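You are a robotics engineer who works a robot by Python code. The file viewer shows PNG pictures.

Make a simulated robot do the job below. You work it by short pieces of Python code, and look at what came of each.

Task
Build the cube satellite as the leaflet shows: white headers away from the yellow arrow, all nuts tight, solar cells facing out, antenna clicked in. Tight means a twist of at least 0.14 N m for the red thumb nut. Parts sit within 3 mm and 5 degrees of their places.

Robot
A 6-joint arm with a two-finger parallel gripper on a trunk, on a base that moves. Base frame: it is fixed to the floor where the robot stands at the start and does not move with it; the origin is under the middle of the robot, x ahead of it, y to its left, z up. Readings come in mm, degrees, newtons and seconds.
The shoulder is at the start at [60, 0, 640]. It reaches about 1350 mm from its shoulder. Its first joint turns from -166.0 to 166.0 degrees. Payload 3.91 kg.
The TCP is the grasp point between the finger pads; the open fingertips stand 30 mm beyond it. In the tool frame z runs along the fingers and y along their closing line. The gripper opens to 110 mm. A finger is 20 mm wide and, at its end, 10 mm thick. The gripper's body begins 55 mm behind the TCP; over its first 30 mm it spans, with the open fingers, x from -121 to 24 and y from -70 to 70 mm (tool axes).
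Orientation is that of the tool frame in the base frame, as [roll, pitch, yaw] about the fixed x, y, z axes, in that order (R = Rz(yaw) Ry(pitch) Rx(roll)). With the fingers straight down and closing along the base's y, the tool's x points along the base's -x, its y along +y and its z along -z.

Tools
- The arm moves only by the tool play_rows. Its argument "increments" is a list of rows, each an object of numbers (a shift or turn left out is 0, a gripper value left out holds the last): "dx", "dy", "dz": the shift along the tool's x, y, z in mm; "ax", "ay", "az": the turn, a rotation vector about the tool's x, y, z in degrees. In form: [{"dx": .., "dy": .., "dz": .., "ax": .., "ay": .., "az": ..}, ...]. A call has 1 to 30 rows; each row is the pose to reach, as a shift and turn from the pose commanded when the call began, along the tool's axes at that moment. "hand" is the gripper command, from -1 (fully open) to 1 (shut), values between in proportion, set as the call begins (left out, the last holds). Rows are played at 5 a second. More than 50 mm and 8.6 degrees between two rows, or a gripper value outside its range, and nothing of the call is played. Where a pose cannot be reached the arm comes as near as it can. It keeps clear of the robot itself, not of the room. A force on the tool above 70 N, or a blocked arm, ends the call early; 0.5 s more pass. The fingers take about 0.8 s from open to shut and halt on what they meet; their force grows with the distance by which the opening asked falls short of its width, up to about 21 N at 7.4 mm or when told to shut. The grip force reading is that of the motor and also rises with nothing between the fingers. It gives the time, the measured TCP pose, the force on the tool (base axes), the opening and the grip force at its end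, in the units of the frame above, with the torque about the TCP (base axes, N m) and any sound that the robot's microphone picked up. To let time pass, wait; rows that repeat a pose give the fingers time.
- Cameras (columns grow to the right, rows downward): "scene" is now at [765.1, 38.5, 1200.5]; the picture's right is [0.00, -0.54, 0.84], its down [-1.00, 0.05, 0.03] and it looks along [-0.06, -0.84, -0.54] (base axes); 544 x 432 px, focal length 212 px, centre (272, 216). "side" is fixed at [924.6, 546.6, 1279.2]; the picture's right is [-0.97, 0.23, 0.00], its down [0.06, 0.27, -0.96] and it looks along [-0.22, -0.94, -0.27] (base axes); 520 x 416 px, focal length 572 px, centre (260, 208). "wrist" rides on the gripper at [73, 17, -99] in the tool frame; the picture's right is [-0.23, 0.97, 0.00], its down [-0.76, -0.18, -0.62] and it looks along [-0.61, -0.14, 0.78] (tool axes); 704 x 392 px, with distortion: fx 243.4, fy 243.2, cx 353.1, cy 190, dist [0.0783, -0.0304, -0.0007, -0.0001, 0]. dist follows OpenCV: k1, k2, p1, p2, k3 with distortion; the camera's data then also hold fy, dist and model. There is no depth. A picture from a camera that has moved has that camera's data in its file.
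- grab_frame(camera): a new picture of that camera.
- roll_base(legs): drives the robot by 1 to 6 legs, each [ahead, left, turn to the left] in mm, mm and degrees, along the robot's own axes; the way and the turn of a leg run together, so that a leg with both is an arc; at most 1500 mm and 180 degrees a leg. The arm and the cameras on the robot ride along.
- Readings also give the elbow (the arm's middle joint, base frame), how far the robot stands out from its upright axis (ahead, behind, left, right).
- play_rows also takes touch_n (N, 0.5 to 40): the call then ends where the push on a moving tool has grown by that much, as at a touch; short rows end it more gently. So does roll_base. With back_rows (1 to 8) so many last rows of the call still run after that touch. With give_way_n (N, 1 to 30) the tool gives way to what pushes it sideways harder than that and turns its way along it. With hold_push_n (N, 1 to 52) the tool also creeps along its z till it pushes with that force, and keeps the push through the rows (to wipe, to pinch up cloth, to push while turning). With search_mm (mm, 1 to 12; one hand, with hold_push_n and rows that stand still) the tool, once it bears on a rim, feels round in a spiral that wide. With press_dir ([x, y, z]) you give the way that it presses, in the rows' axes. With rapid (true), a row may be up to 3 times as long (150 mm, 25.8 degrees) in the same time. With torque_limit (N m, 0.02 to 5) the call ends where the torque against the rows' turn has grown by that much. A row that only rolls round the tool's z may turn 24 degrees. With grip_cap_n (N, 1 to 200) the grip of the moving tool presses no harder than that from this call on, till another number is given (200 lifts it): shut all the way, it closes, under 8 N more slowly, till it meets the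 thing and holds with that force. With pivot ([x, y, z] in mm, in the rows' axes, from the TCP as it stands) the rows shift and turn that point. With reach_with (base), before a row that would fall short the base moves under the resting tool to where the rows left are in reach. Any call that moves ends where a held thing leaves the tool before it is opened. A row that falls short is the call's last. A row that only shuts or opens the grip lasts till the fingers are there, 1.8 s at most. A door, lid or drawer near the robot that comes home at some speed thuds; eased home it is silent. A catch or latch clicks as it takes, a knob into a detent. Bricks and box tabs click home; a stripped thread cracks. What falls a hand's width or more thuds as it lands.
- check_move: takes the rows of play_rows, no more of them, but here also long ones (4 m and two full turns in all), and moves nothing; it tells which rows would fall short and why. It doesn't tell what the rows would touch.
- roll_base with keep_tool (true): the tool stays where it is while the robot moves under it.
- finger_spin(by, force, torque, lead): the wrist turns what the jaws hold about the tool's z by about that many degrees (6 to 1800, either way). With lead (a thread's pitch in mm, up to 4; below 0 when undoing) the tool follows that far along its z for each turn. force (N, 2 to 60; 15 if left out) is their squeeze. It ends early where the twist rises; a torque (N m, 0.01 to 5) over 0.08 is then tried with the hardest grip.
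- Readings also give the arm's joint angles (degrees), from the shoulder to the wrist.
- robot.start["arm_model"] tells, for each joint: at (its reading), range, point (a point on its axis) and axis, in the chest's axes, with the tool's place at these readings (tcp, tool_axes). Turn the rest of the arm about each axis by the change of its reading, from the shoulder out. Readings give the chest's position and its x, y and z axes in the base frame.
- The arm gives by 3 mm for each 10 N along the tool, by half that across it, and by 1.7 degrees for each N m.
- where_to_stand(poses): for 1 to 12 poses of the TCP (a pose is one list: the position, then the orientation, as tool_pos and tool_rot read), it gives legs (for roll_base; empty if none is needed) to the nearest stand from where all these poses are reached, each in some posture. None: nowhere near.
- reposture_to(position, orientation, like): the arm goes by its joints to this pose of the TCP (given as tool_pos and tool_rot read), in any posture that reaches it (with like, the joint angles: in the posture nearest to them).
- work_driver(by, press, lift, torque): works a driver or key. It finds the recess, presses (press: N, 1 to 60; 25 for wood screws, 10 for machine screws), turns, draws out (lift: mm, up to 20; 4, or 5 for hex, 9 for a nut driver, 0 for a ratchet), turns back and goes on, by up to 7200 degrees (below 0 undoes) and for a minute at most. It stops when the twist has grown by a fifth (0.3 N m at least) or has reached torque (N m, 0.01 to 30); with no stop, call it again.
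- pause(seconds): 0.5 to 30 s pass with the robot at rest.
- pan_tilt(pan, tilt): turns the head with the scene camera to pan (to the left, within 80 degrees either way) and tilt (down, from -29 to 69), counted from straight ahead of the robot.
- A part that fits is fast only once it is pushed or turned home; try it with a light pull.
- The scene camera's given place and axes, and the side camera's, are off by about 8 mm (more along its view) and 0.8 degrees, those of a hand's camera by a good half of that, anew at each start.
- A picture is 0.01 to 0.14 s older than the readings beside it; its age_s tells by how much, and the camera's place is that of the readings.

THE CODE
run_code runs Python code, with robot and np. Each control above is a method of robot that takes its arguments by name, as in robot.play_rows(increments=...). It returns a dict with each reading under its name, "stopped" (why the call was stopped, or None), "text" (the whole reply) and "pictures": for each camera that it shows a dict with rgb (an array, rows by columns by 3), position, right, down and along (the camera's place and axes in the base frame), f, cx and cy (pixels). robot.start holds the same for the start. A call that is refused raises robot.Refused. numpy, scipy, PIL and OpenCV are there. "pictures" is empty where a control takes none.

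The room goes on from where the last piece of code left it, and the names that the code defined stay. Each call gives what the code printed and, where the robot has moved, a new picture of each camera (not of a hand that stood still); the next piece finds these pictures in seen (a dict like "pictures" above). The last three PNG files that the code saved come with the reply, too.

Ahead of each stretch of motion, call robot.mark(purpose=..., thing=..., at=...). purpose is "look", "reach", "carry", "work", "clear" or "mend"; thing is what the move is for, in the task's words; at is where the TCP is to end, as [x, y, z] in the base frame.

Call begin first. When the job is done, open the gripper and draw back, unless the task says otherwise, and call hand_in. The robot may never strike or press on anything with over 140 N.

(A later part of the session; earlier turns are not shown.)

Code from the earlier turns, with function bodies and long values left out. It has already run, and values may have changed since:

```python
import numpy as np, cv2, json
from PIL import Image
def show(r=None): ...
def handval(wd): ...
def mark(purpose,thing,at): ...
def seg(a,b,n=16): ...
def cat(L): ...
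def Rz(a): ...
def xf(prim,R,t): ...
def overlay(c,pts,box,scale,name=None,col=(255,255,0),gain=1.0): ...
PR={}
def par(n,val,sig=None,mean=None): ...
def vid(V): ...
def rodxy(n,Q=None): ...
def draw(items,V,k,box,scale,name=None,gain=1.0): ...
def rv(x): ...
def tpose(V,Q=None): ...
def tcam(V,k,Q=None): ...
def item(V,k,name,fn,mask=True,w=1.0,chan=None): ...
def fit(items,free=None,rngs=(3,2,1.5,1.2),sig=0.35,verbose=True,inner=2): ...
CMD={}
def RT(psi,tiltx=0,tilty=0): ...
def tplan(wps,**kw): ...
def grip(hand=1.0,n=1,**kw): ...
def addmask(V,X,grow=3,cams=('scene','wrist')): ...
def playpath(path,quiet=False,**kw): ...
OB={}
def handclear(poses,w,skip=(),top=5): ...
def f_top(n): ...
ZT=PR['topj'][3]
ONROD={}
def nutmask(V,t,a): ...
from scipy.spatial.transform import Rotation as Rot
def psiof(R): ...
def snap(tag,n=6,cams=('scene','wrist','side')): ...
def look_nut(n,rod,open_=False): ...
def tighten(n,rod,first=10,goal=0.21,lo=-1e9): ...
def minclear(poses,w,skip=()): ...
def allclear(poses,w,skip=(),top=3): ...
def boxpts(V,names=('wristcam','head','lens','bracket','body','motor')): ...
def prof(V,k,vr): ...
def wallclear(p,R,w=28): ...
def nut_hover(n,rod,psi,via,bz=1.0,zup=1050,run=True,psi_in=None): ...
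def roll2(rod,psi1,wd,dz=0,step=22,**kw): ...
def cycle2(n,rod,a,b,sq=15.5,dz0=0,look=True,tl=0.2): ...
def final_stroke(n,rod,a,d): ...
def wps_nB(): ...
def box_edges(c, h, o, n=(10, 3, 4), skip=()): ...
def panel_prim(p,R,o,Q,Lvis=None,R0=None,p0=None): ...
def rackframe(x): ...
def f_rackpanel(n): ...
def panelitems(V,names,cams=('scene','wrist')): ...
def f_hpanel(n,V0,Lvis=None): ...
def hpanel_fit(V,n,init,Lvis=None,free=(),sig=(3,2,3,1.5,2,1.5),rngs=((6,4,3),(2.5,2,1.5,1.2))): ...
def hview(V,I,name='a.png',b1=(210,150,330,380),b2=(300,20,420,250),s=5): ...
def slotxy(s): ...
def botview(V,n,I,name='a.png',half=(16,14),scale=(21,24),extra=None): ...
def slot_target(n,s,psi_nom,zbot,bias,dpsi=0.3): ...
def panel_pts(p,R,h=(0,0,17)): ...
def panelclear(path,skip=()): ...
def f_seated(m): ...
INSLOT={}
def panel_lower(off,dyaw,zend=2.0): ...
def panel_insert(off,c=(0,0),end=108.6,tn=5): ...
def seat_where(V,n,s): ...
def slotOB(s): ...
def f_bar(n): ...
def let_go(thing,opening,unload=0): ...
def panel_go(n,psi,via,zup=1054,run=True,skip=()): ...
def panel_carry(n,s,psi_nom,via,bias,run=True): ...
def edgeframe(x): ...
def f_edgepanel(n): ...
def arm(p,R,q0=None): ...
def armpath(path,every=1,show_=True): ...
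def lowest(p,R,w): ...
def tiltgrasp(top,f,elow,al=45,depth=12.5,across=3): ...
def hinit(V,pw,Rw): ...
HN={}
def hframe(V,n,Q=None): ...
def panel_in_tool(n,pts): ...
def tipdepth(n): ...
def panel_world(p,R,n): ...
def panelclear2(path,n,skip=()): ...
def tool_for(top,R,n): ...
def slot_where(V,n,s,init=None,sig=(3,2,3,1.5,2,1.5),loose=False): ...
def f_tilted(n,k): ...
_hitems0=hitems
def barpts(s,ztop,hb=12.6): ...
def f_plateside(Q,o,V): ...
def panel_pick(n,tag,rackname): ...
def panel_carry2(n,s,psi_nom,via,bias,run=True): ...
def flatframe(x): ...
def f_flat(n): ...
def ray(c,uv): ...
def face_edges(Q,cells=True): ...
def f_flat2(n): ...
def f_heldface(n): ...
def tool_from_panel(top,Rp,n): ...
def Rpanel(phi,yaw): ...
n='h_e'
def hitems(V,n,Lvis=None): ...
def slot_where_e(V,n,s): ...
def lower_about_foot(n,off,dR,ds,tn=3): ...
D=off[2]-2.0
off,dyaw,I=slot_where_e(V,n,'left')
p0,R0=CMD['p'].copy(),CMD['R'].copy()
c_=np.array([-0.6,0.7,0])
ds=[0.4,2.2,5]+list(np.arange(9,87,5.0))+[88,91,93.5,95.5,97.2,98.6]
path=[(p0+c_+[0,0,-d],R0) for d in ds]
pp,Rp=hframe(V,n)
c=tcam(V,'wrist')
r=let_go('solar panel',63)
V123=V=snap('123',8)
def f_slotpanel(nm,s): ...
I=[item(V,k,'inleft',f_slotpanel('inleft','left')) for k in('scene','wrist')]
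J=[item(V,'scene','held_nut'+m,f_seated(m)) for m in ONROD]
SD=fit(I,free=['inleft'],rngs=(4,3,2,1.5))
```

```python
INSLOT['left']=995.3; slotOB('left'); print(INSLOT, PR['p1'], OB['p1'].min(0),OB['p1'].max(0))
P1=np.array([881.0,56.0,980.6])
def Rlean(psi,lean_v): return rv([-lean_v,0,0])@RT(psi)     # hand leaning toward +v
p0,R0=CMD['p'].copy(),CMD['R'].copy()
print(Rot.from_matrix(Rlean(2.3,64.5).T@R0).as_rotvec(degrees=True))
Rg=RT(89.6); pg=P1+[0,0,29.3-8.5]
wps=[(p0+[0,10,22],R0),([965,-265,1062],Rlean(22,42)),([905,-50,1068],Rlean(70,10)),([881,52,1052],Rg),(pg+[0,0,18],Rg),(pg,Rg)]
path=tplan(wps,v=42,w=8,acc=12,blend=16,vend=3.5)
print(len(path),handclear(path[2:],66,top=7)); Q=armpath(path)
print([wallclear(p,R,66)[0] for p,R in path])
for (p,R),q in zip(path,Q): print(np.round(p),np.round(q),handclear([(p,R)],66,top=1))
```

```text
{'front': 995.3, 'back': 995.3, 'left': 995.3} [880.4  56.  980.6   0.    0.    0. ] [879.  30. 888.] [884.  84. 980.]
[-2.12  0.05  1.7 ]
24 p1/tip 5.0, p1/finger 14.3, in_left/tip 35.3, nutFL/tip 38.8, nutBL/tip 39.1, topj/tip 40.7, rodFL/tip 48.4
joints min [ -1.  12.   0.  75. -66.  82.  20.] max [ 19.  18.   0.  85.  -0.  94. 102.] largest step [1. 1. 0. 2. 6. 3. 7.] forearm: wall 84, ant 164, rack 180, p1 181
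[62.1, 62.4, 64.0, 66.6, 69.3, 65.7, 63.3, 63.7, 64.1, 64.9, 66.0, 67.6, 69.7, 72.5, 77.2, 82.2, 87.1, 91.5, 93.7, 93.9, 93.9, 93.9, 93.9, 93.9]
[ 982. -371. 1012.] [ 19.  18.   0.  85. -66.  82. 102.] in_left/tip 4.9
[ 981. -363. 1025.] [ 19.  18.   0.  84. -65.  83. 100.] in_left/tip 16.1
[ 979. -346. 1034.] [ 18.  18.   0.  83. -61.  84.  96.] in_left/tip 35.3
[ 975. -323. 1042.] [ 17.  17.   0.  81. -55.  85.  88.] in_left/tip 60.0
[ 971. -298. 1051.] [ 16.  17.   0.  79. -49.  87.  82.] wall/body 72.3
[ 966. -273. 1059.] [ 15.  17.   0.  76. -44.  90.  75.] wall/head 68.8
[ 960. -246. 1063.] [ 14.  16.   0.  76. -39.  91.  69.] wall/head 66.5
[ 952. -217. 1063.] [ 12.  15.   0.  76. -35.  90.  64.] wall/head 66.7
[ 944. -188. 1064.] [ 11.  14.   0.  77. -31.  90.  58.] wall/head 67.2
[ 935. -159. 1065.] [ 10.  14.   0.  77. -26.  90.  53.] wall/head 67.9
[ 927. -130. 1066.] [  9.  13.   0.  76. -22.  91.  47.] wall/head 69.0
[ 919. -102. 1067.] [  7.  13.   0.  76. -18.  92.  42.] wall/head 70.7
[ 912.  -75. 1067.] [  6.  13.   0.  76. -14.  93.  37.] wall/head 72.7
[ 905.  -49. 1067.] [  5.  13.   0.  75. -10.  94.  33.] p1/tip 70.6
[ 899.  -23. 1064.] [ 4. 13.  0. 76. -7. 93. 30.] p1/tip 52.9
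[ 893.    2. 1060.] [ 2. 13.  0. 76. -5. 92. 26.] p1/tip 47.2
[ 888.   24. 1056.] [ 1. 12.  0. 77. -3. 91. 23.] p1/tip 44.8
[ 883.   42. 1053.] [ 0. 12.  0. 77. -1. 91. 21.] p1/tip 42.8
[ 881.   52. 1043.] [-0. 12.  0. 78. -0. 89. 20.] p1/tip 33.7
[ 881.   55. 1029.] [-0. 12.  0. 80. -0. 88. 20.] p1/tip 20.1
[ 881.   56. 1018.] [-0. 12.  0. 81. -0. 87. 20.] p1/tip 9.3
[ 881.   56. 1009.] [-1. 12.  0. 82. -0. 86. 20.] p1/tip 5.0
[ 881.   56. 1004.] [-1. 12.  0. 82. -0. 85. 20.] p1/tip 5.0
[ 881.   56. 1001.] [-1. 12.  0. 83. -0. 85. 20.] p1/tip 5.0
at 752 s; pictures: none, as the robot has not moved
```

```python
mark('clear','solar panel',path[1][0])
mark('reach','solar panel',pg)
r=playpath(path+[path[-1]]*2,hand=handval(67))
V124=V=snap('124',8)
n='h_r'; HN[n]=np.c_[[0,-1,0],[1,0,0],[0,0,1.]]
def f_held2(n,Lvis=None):
    def f(Q,o,V):
        p,R=hframe(V,n,Q); W,tb,hb,tp,L=Q['pd']; s0,pit,ln,cw,cy=Q['cells']; side=np.sign((o-p)@R[:,1])
        E=[seg([s*W,side*cy,15],[s*W,side*cy,114],20) for s in(1,-1)]+[seg([-23,side*0.3,L],[23,side*0.3,L],12)]+[seg([-24,y,0],[24,y,0],12) for y in(tb,-tb)]+[seg([-24,side*tb,hb],[24,side*tb,hb],12)]
        if side>0:
            for k in range(3):
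                a=s0+k*pit; E+=[seg([-21,cy,a],[21,cy,a],8),seg([-18,cy,a+ln],[18,cy,a+ln],8)]+[seg([s*cw,cy,a+2],[s*cw,cy,a+ln-6],5) for s in(1,-1)]
        P_,D_=cat(E)[:2]
        if Lvis is not None:
            m=P_[:,2]<Lvis; return xf(tuple(e[m] for e in cat(E)),R,p)
        return xf(cat(E),R,p)
    return f
def hitems(V,n,Lvis=None):
    if n=='h_t': return [item(V,k,'held'+n,f_tilted(n,k),mask=False) for k in('scene','wrist')]
    if n=='h_e': return [item(V,k,'held'+n,f_heldface(n)) for k in('scene','wrist')]
    if n=='h_r': return [item(V,k,'held'+n,f_held2(n,Lvis)) for k in('scene','wrist')]
    return _hitems0(V,n,Lvis)
pt,Rtt=tpose(V); h0=Rtt.T@(P1-pt); print(h0)
par(n,[*h0,0,0,0],[2,2,2,1.5,1,1]); I=hitems(V,n,88)
Image.fromarray(np.hstack([draw(I,V,'scene',(160,170,370,340),4,gain=1.4),draw(I,V,'wrist',(260,40,460,210),4,gain=1.2)])).save('a.png')
```

```text
t 758.2 uvz [ 878.89   55.88 1002.1 ] psi 90.10 lean [0.3 0. ] F [-0.35  0.09  0.  ] M [ 0.01 -0.01 -0.02] w 67.0 g 0.0 stopped None
   read-cmd [-2.11 -0.12  0.7 ] [-0.  -0.3  0.5] mean F [ 0.21  0.03 -0.17]
[-2.75  0.36 20.35]
at 758 s; pictures: scene, wrist, side, a.png
```

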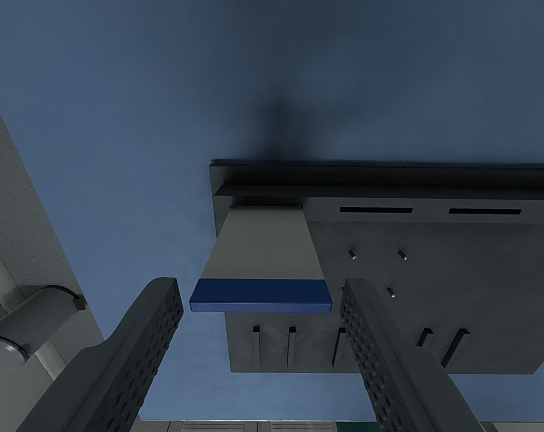

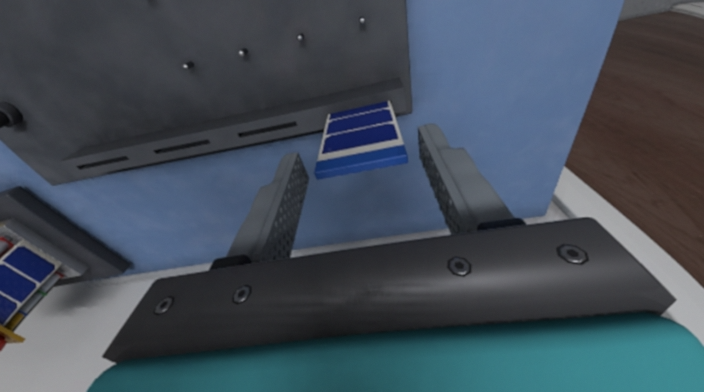

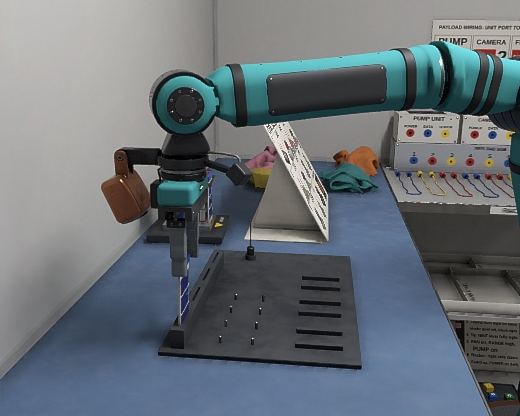

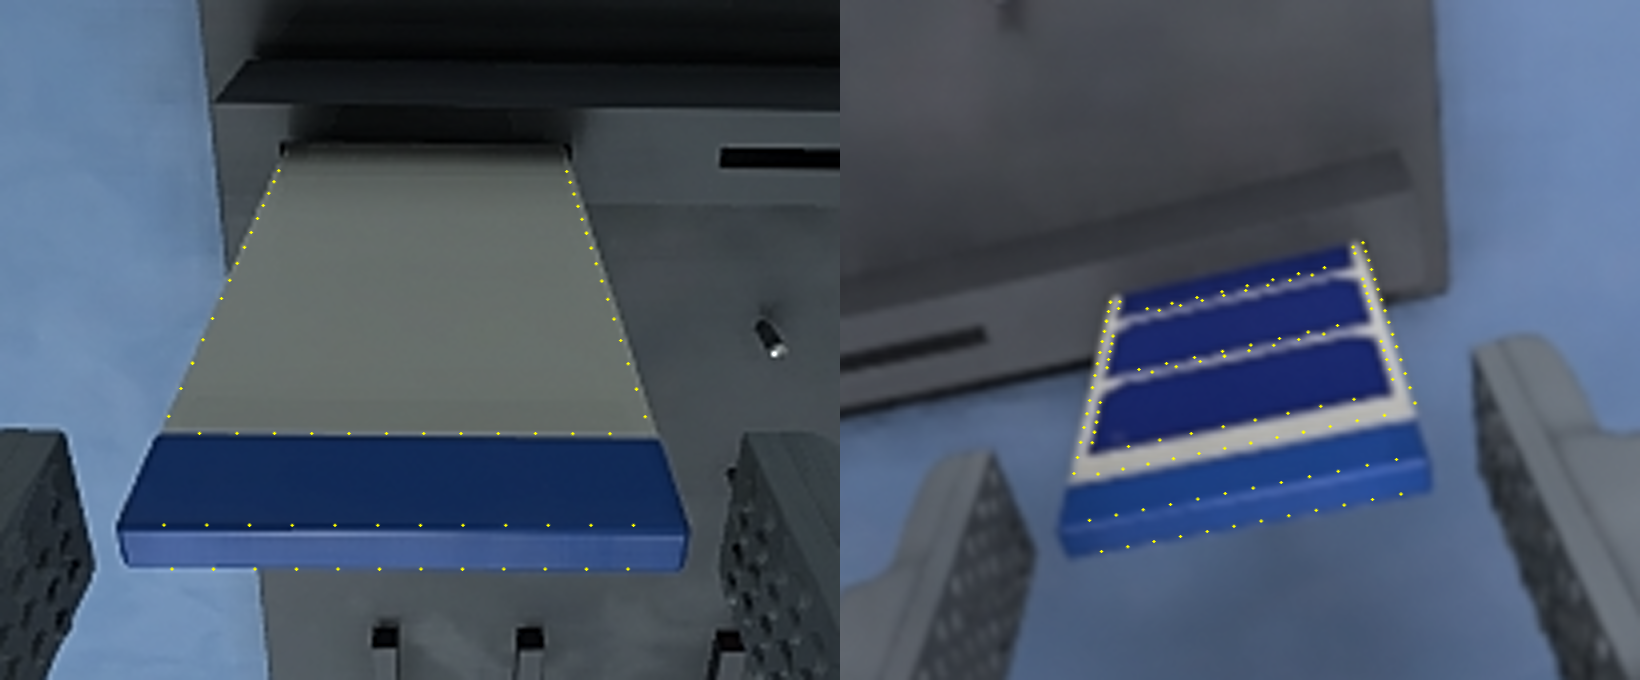

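```python
SD=fit(I,free=[n],rngs=(2.5,2,1.5,1.2)); print(PR[n],SD[n])
Image.fromarray(np.hstack([draw(I,V,'scene',(160,170,370,340),4,gain=1.4),draw(I,V,'wrist',(260,40,460,210),4,gain=1.2)])).save('a.png')
def Rslot(s,dyaw=0): return Rpanel(90,PR['topj'][2]+dyaw+{'back':-90,'left':0,'front':90,'right':180}[s])
sx=slotxy('right'); ph,Rh=tool_from_panel([sx[0],sx[1],1121],Rslot('right',-0.3),n); print(ph,psiof(Rh),Rh)
print(handclear([(ph+[0,0,-d],Rh) for d in (0,30,60,90,110,115)],54,top=8,skip=['p1'])); armpath([(ph+[0,0,-d],Rh) for d in (0,30,60,90,110,115)])
```

```text
edge fit: n 178 median |r| 0.25 px within .5 px 0.75
[-2.7  -0.15 19.72  1.15 -0.07  0.5 ] [0.03 0.07 0.04 0.06 0.08 0.11]
[ 988.9  -498.14 1140.77] -177.24016464528566 [[ 0.05 -1.    0.  ]
 [-1.   -0.05 -0.02]
 [ 0.02 -0.   -1.  ]]
nutFR/tip 0.4, nutBR/tip 0.4, rodFR/tip 6.1, rodBR/tip 6.2, in_back/tip 15.2, in_front/tip 15.3, topj/tip 15.3, nutFR/finger 21.9
joints min [  40.   26.    0.   40.   -1.   93. -115.] max [  40.   31.    0.   60.   -1.  108. -114.] largest step [0. 2. 0. 6. 0. 5. 0.] forearm: leaflet 58, wall 69, nutFR 187, in_front 187
at 758 s; pictures: a.png
```

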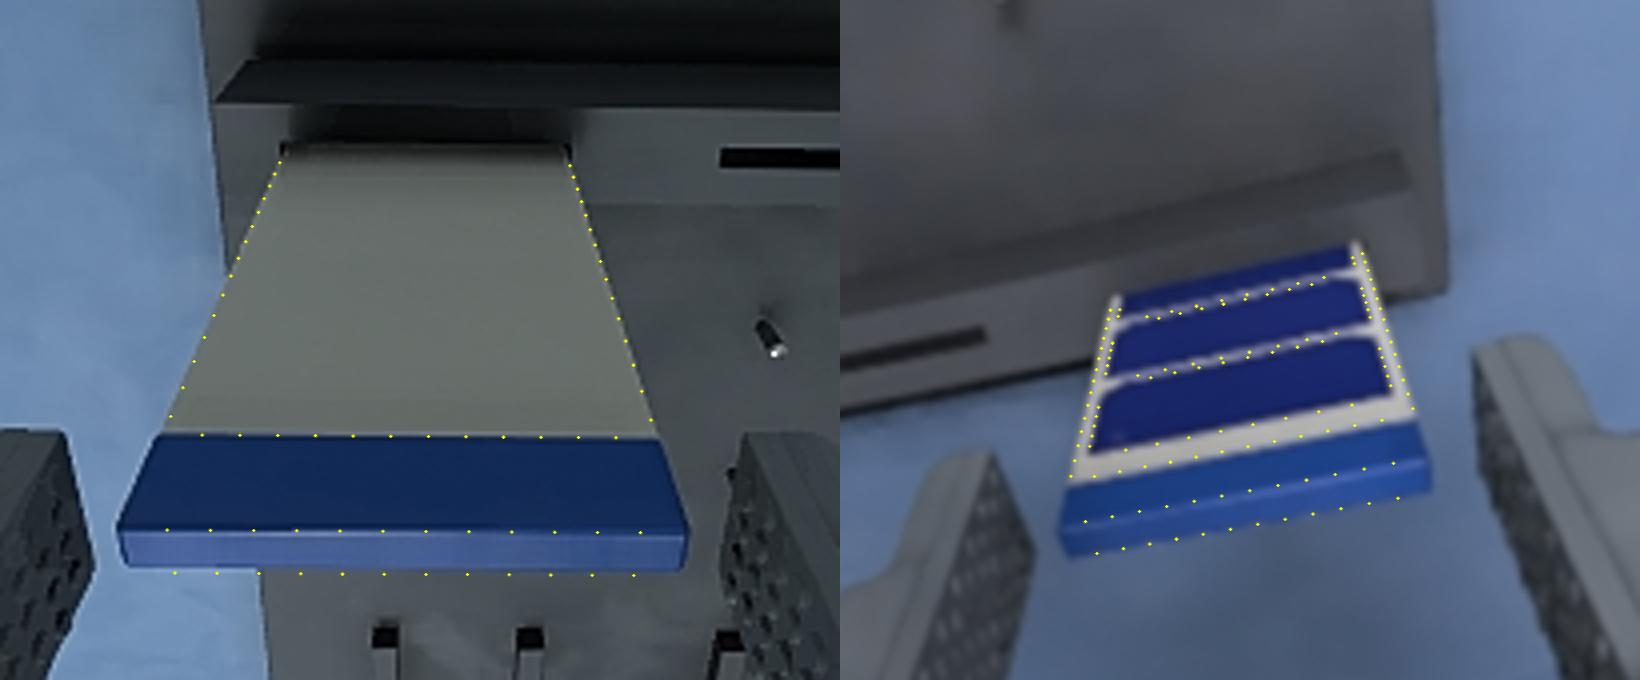

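```python
r=grip(1.0); OB.pop('p1',None); p0,R0=CMD['p'].copy(),CMD['R'].copy()
mark('carry','solar panel',ph)
r=playpath([(p0+[0,0,d],R0) for d in (2,5,9,14,19,24,30,36,40,41)])
V125=V=snap('125',6)
par(n,PR[n],[1,.5,1,1.5,.7,.7]); I=hitems(V,n); SD=fit(I,free=[n],rngs=(3,2,1.5,1.2)); print(PR[n],SD[n])
Image.fromarray(np.hstack([draw(I,V,'scene',(160,170,370,340),4,gain=1.4),draw(I,V,'wrist',(260,40,460,210),4,gain=1.2)])).save('a.png')
ph,Rh=tool_from_panel([sx[0],sx[1],1120.5],Rslot('right',-0.4),n)
wps=[([902,25,1056],RT(97)),([962,-170,1088],RT(150)),([984,-335,1153],rv([0,0,-3])@Rh),([ph[0],ph[1]+10,1153],Rh),(ph+[0,0,6],Rh),(ph,Rh)]
path=tplan(wps,v=30,w=7,acc=8,blend=14,vend=3)
print(len(path),handclear(path,54,top=4),'| panel',panelclear2(path,n)); armpath(path)
```

```text
t 759.2 uvz [ 878.14   54.67 1000.2 ] psi 90.10 lean [ 0.2 -0.1] F [-0.07  0.51  0.9 ] M [0.   0.   0.02] w 52.9 g 21.1 stopped None
   read-cmd [-2.86 -1.33 -1.2 ] [-0.1 -0.2  0.5] mean F [0.37 0.18 0.25]
t 761.6 uvz [ 879.9   55.7 1043.2] psi 90.10 lean [ 0.2 -0.1] F [-0.09 -0.03 -0.2 ] M [-0.01  0.02 -0.01] w 52.9 g 20.5 stopped None
   read-cmd [-1.1 -0.3  0.8] [-0.1 -0.2  0.5] mean F None
edge fit: n 235 median |r| 0.28 px within .5 px 0.73
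[-2.82  0.15 19.31  1.01 -0.14  0.58] [0.03 0.07 0.04 0.04 0.06 0.11]
28 wall/head 51.3, wall/body 54.9, wall/bracket 57.6, wall/wrist 70.4 | panel nutFR 5.3, nutBR 6.0, rodFR 14.1, rodBR 14.8, rack 16.3 lowest 905
joints min [  -0.   13.    0.   39.   -1.   89. -114.] max [ 40.  31.   0.  78.  -0. 110.  19.] largest step [2. 1. 0. 3. 0. 2. 9.] forearm: wall 78, leaflet 110, in_front 266, nutFL 267
at 762 s; pictures: scene, wrist, side, a.png
```

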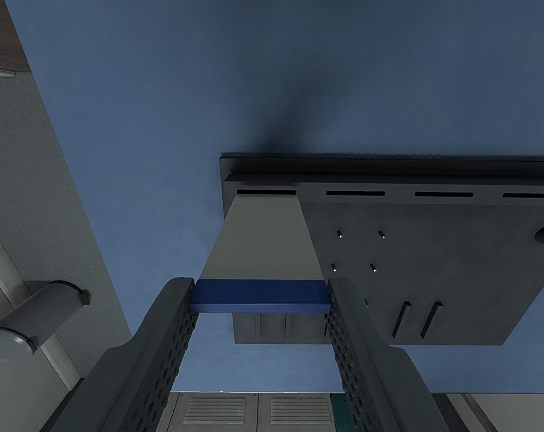

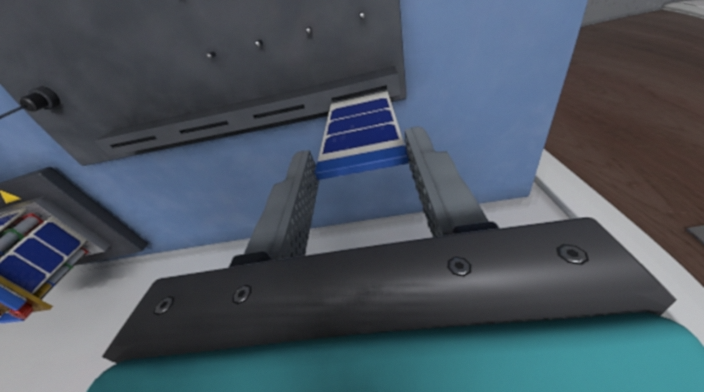

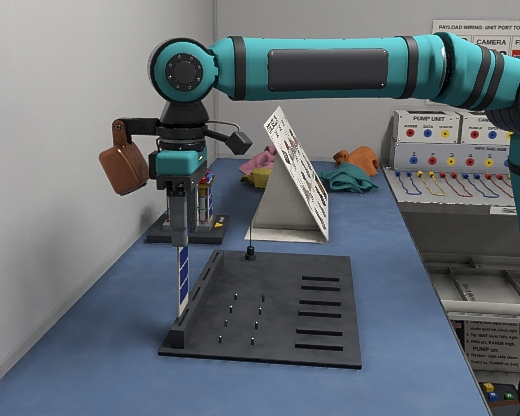

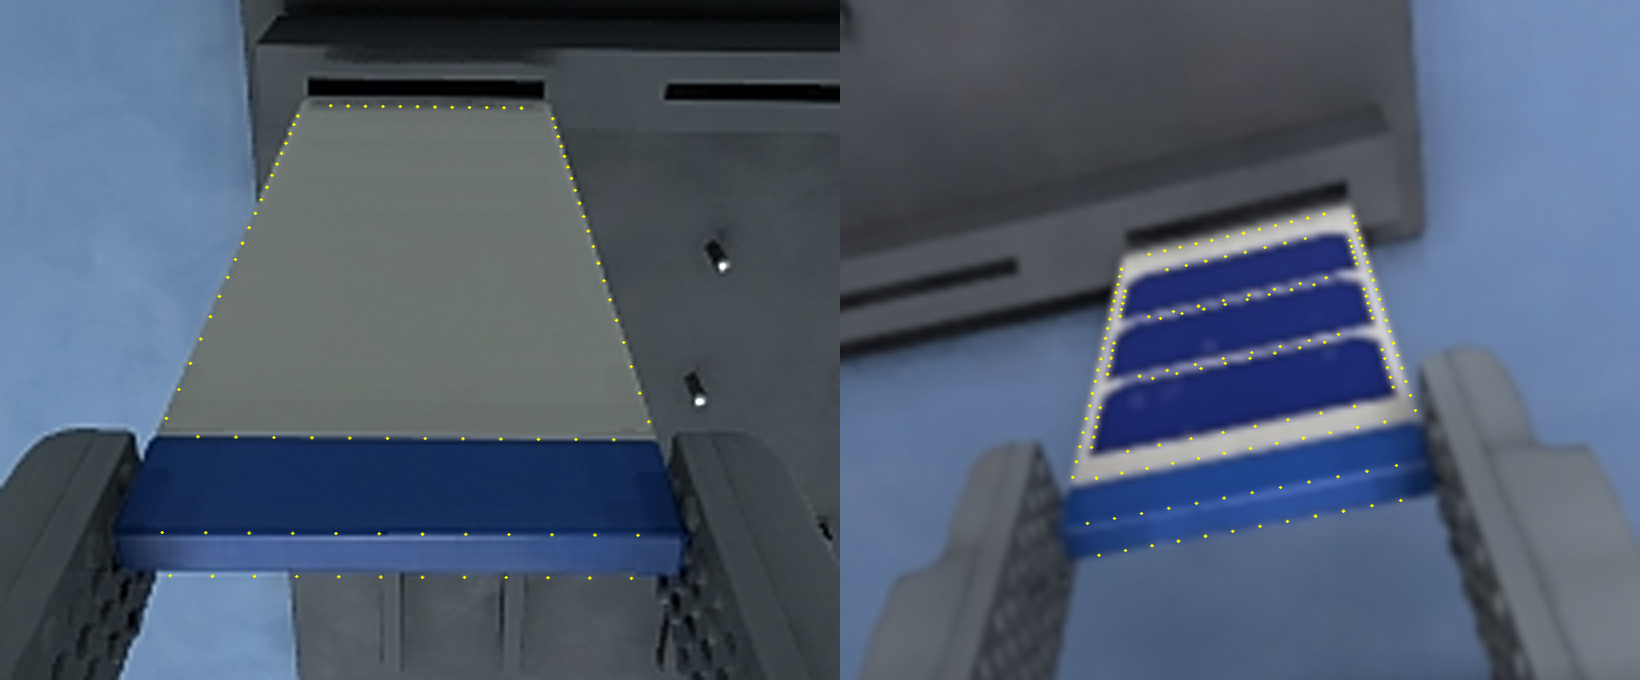

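```python
r=playpath(path+[path[-1]]*2)
V126=V=snap('126',8)
def slot_where_r(V,n,s,Lvis=None):
    par(n,PR[n],[1,.5,1,1.5,.7,.7])
    for m in ONROD: nutmask(V,np.array([*rodxy(m),ONROD[m]]),np.array([0,0,-1.]))
    p,R=hframe(V,n); addmask(V,np.array([p+R@[x,y,z] for x in(-27,27) for y in(-3,3) for z in(0,12.6)]+[p+R@[x,y,min(120,p[2]-ZT)] for x in(-27,27) for y in(-1,1)]),2)
    for m in INSLOT:
        c=slotxy(m); Rk=Rz(PR['topj'][2]+{'back':0,'left':90,'front':180,'right':270}[m]); addmask(V,np.array([[*c,ZT]+Rk@[x,y,z] for x in(-3.5,3.5) for y in(-28,28) for z in(0,INSLOT[m]-ZT)]),2)
    J=[item(V,k,'topj',f_top('topj')) for k in('scene','wrist')]+[item(V,k,'held_nut'+m,f_seated(m)) for m in ONROD for k in('scene','wrist')]
    fr=['nz_'+vid(V),'head_v'+vid(V)]; fit(J,free=fr[:1],rngs=(4,3),verbose=False); fit(J,free=fr,rngs=(2,1.5),verbose=False)
    I=hitems(V,n,Lvis); fit(I,free=[n],rngs=(2.5,1.5),verbose=False)
    fit(I+J,free=fr+[n],rngs=(1.5,1.2))
    p,R=hframe(V,n); b=p+R@[0,0,120]; off=b-[*slotxy(s),ZT]; pt,Rt_=tpose(V)
    dyaw=(psiof(R)-PR['topj'][2]+45)%90-45
    print('tool',pt,'seen-cmd',pt-CMD['p'],Rot.from_matrix(Rt_@CMD['R'].T).as_rotvec(degrees=True),'nz',PR['nz_'+vid(V)],'head',PR['head_v'+vid(V)]); print('in hand',PR[n])
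    print('panel foot - slot',off,'top - slot',p-[*slotxy(s),ZT],'yaw %.2f'%dyaw,'lean',np.degrees(R[:2,2]))
    return off,dyaw,I+J
if r['width']>40:
    off,dyaw,I=slot_where_r(V,n,'right')
    Image.fromarray(np.hstack([draw(I,V,'scene',(190,60,350,260),6,gain=1.5),draw(I,V,'wrist',(285,45,435,245),6,gain=1.3)])).save('a.png')
```

```text
t 768.6 uvz [ 992.85 -497.46 1138.9 ] psi -177.10 lean [ 0.24 -0.79] F [-0.44 -0.26  0.2 ] M [ 0.02 -0.03 -0.03] w 52.9 g 21.2 stopped None
   read-cmd [ 3.66  0.85 -0.96] [ 0.22 -0.05  0.17] mean F [-0.11  0.2  -0.18]
edge fit: n 562 median |r| 0.25 px within .5 px 0.75
tool [ 991.82 -496.4  1138.23] seen-cmd [ 2.63  1.91 -1.63] [ 0.43 -0.    0.15] nz [-0.09  1.73 -0.13  0.11  0.02 -0.02] head [ 2.41  1.47  1.26  0.03 -0.26  0.04]
in hand [-3.43 -0.02 19.22  0.66 -0.24  0.31]
panel foot - slot [ 2.6   2.82 18.23] top - slot [  2.76   2.67 138.23] yaw 0.02 lean [-0.08  0.07]
at 769 s; pictures: scene, wrist, side, a.png
```

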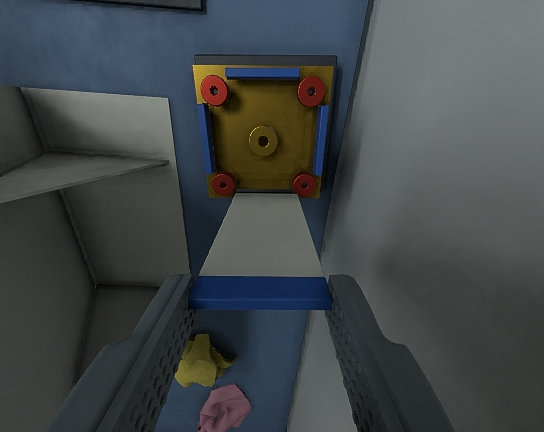

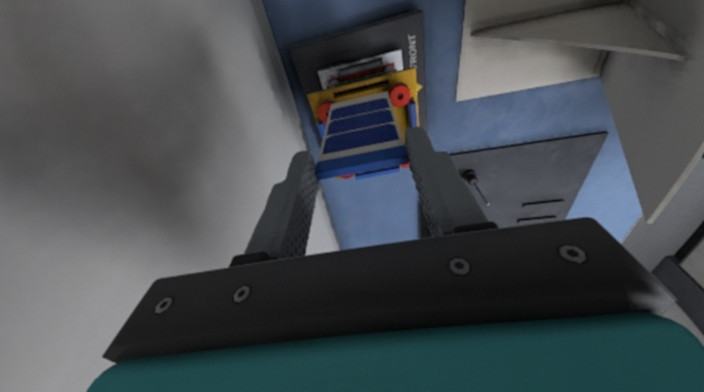

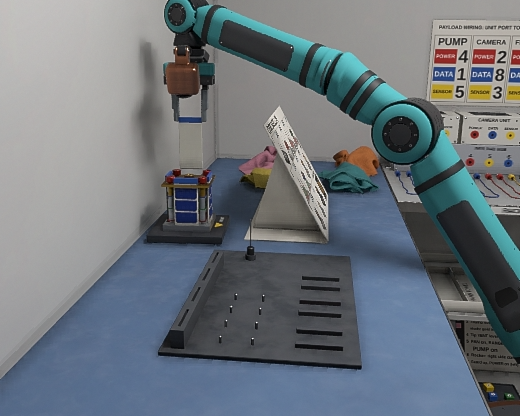

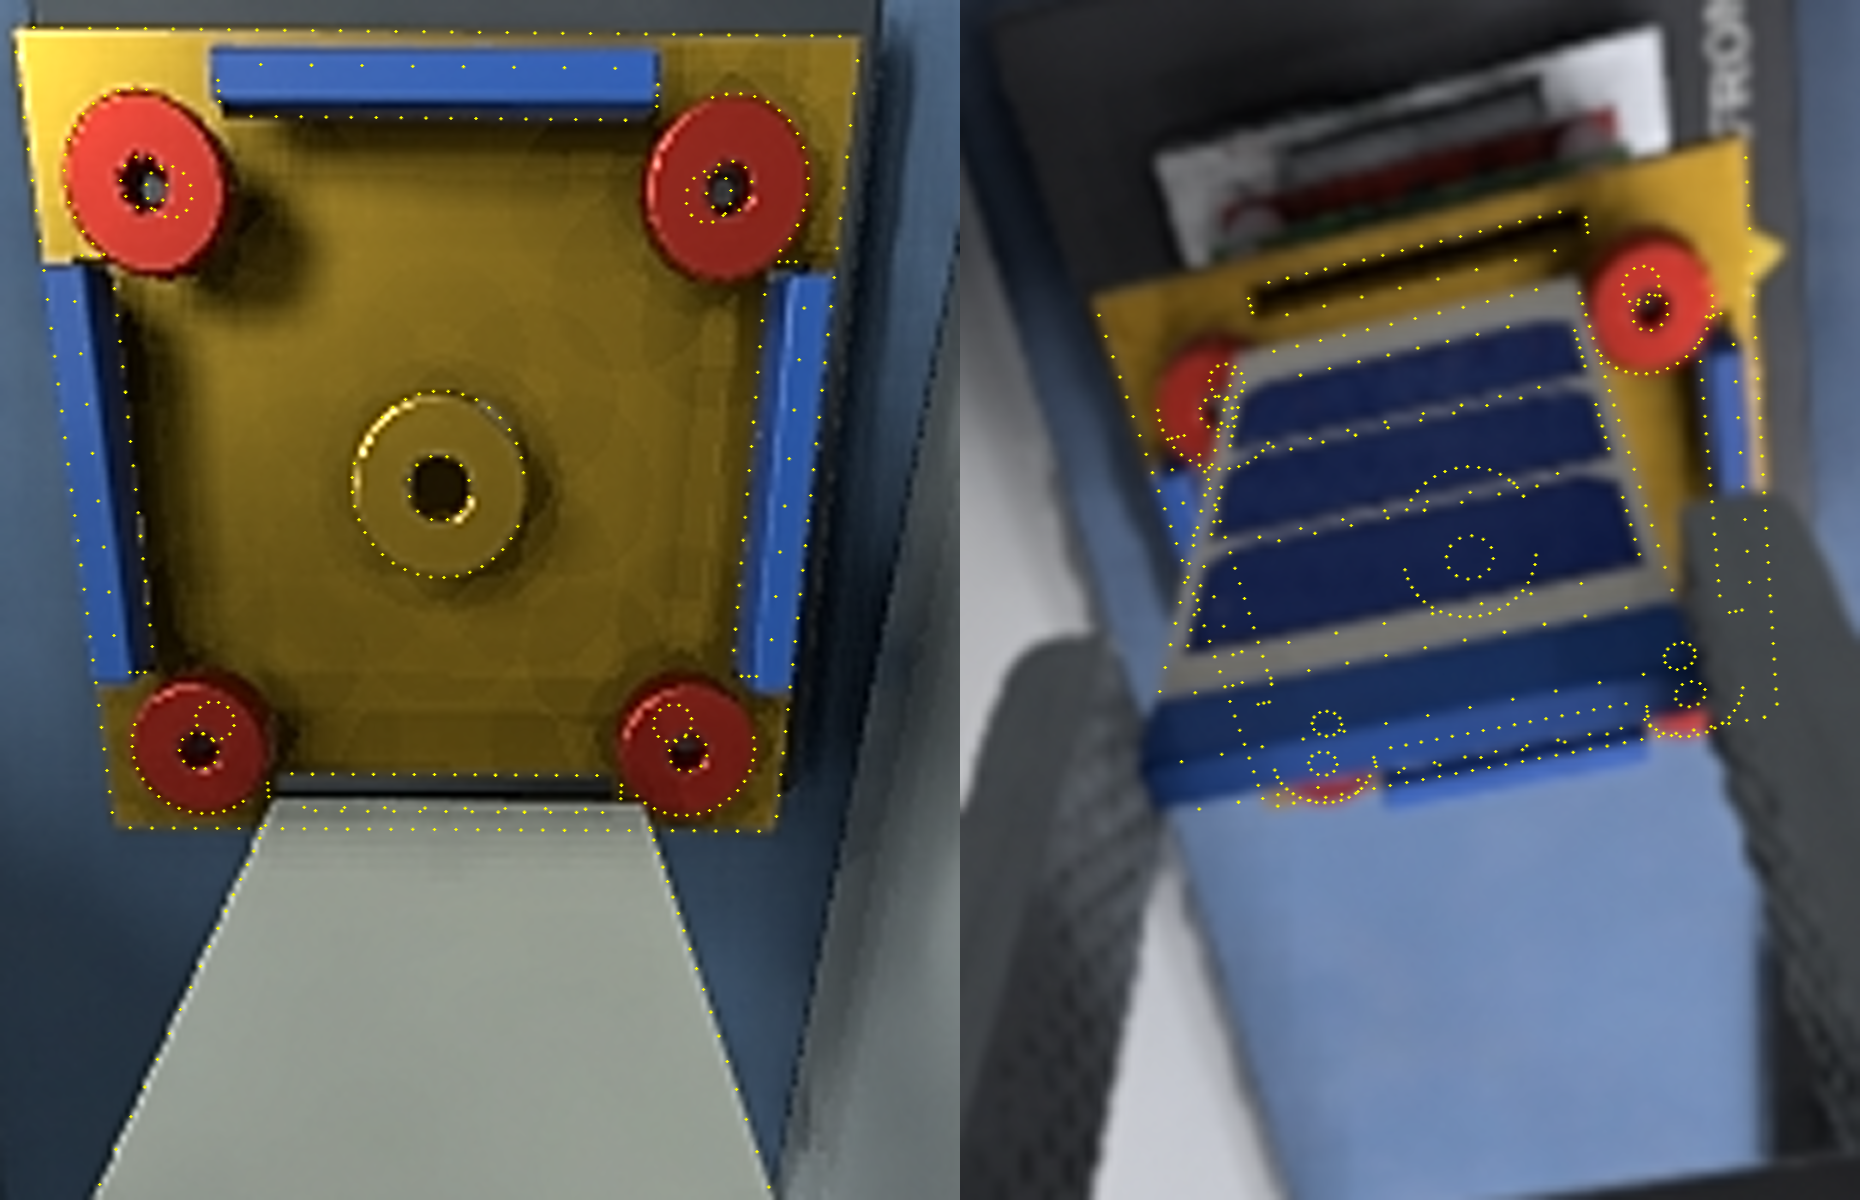

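```python
D=off[2]-6.0
r=lower_about_foot(n,off,np.eye(3),[0.2,1.5,4,7,10,D-0.6,D])
V127=V=snap('127',8)
off,dyaw,I=slot_where_r(V,n,'right')
Image.fromarray(np.hstack([draw(I,V,'scene',(215,165,315,225),10,gain=1.5),draw(I,V,'wrist',(315,70,405,130),10,gain=1.3)])).save('a.png')
Image.fromarray(np.hstack([overlay(tcam(V,'scene'),[],(215,165,315,225),10,gain=1.5),overlay(tcam(V,'wrist'),[],(315,70,405,130),10,gain=1.3)])).save('b.png')
```

```text
t 770.4 uvz [ 990.28 -500.14 1127.4 ] psi -177.10 lean [ 0.24 -0.79] F [-0.57 -0.2   0.7 ] M [-0.01  0.03  0.04] w 52.9 g 20.8 stopped None
   read-cmd [ 3.69  0.99 -0.22] [ 0.22 -0.05  0.17] mean F None
edge fit: n 556 median |r| 0.26 px within .5 px 0.79
tool [ 989.58 -499.46 1126.82] seen-cmd [ 2.99  1.67 -0.81] [ 0.4  -0.01  0.14] nz [ 0.22  1.53 -0.11  0.09  0.01 -0.02] head [ 1.98  1.23  1.25  0.03 -0.2   0.01]
in hand [-3.34  0.13 19.21  0.84 -0.24  1.39]
panel foot - slot [ 0.23 -0.03  6.83] top - slot [  0.38  -0.5  126.83] yaw -1.07 lean [-0.07  0.22]
at 770 s; pictures: scene, wrist, side, a.png, b.png
```

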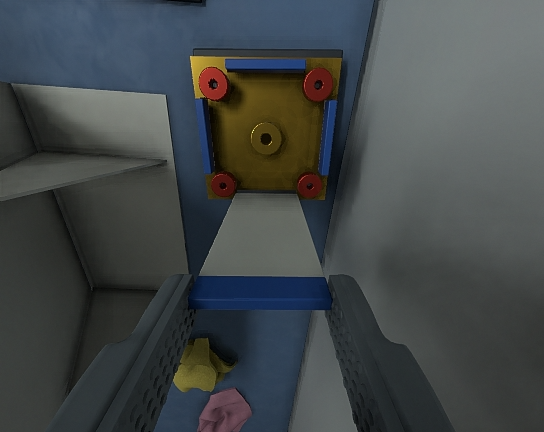

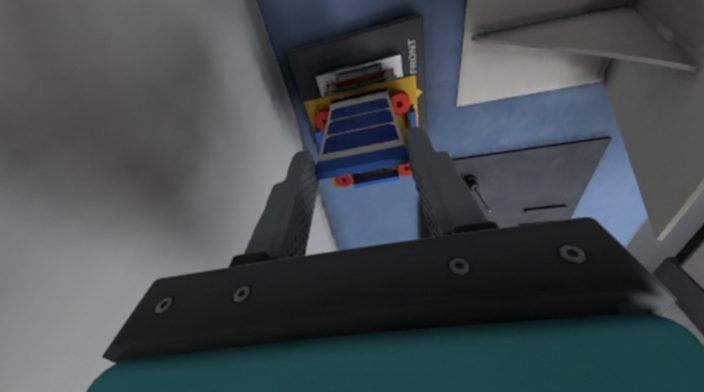

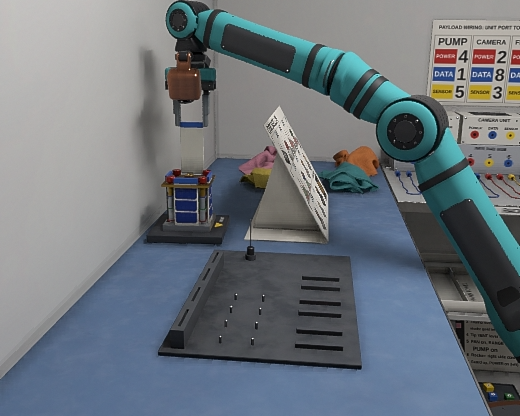

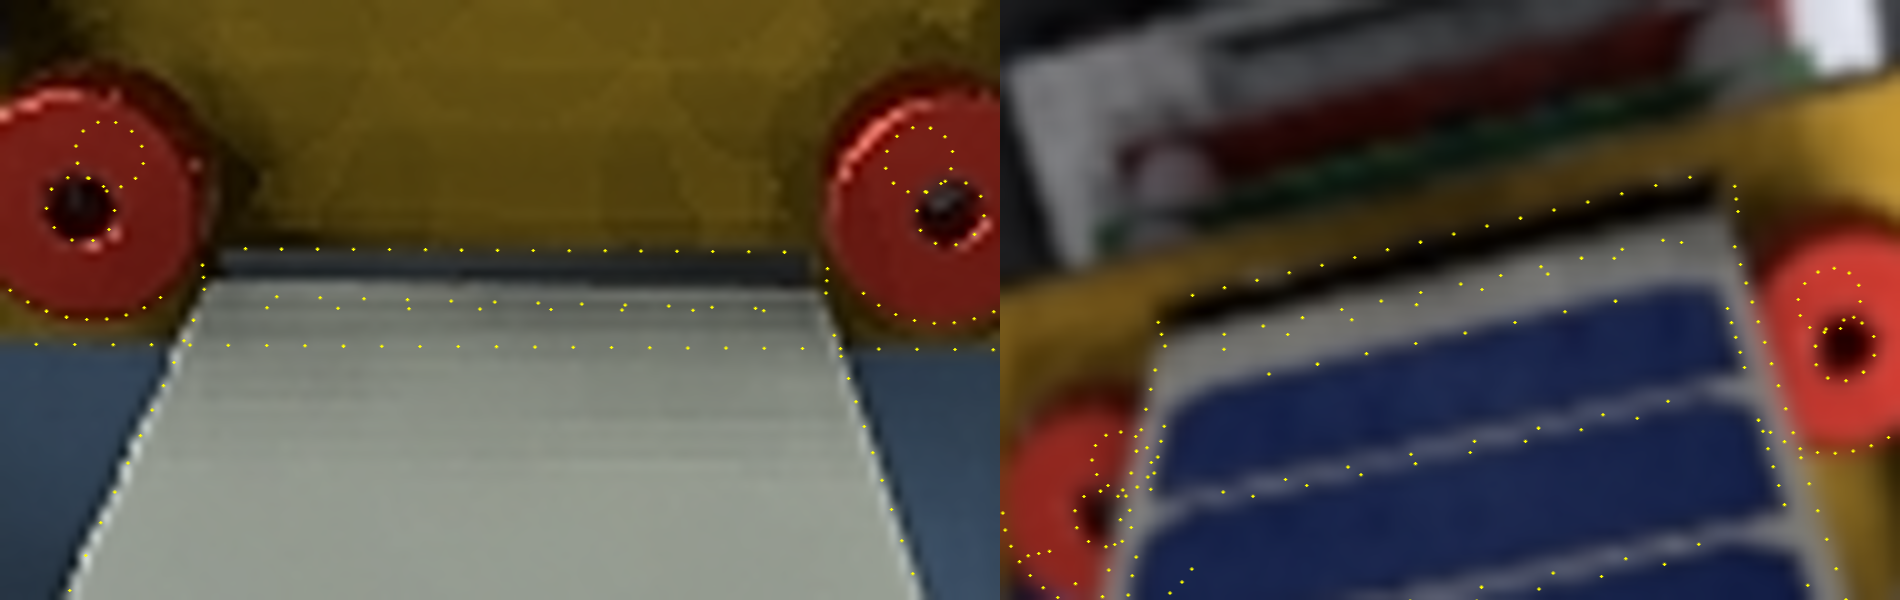

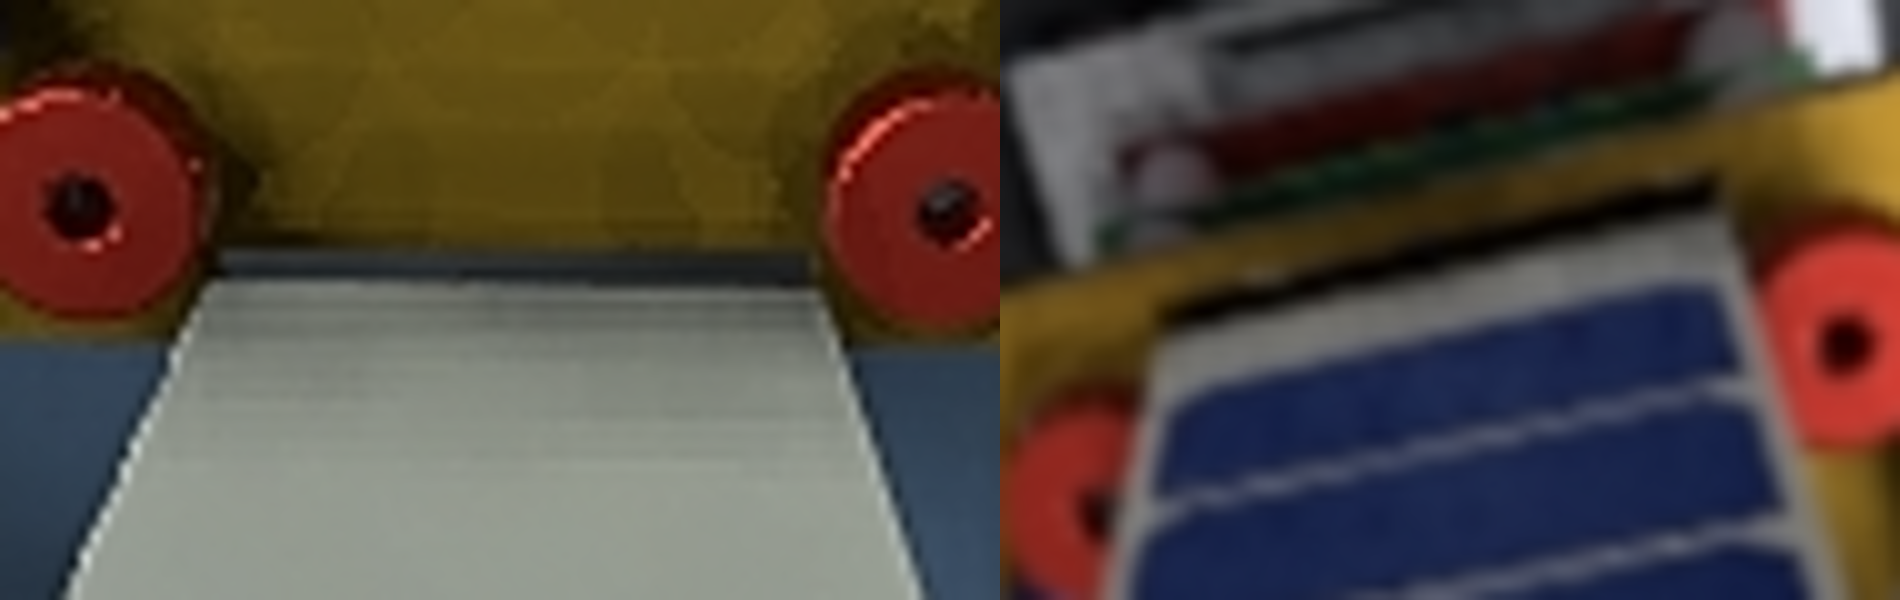

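```python
p0,R0=CMD['p'].copy(),CMD['R'].copy(); c_=np.array([-0.1,0.1,0]); R1=Rz(0.5)@R0
ds=[2,4.5,7]+list(np.arange(11,89,5.0))+[90,93.5,96.3,98.3,99.7,100.6]
path=[(p0+c_+[0,0,-d],R1) for d in ds]; print(len(path))
mark('carry','solar panel',path[-1][0])
r=playpath(path+[path[-1]]*2,touch_n=4)
V128=V=snap('128',8)
pt,Rtt=tpose(V); pp,Rp=hframe(V,n); print('bar top',pp-[*slotxy('right'),995.3],np.degrees(Rp[:2,2]))
c=tcam(V,'scene'); overlay(c,[],(100,60,450,350),4,'a.png',gain=1.5)
c=tcam(V,'wrist'); overlay(c,[],(260,40,480,220),6,'b.png',gain=1.4)
```

```text
25
t 776.0 uvz [ 988.66 -499.12 1025.9 ] psi -176.50 lean [ 0.04 -0.6 ] F [ 0.43  1.21 -0.5 ] M [ 0.12 -0.04 -0.06] w 52.9 g 20.3 stopped None
   read-cmd [ 2.17  1.91 -1.12] [0.41 0.16 0.27] mean F [0.46 1.25 0.59]
bar top [-0.62 -1.95 11.05] [-0.16  0.3 ]
at 776 s; pictures: scene, wrist, side, a.png, b.png
```

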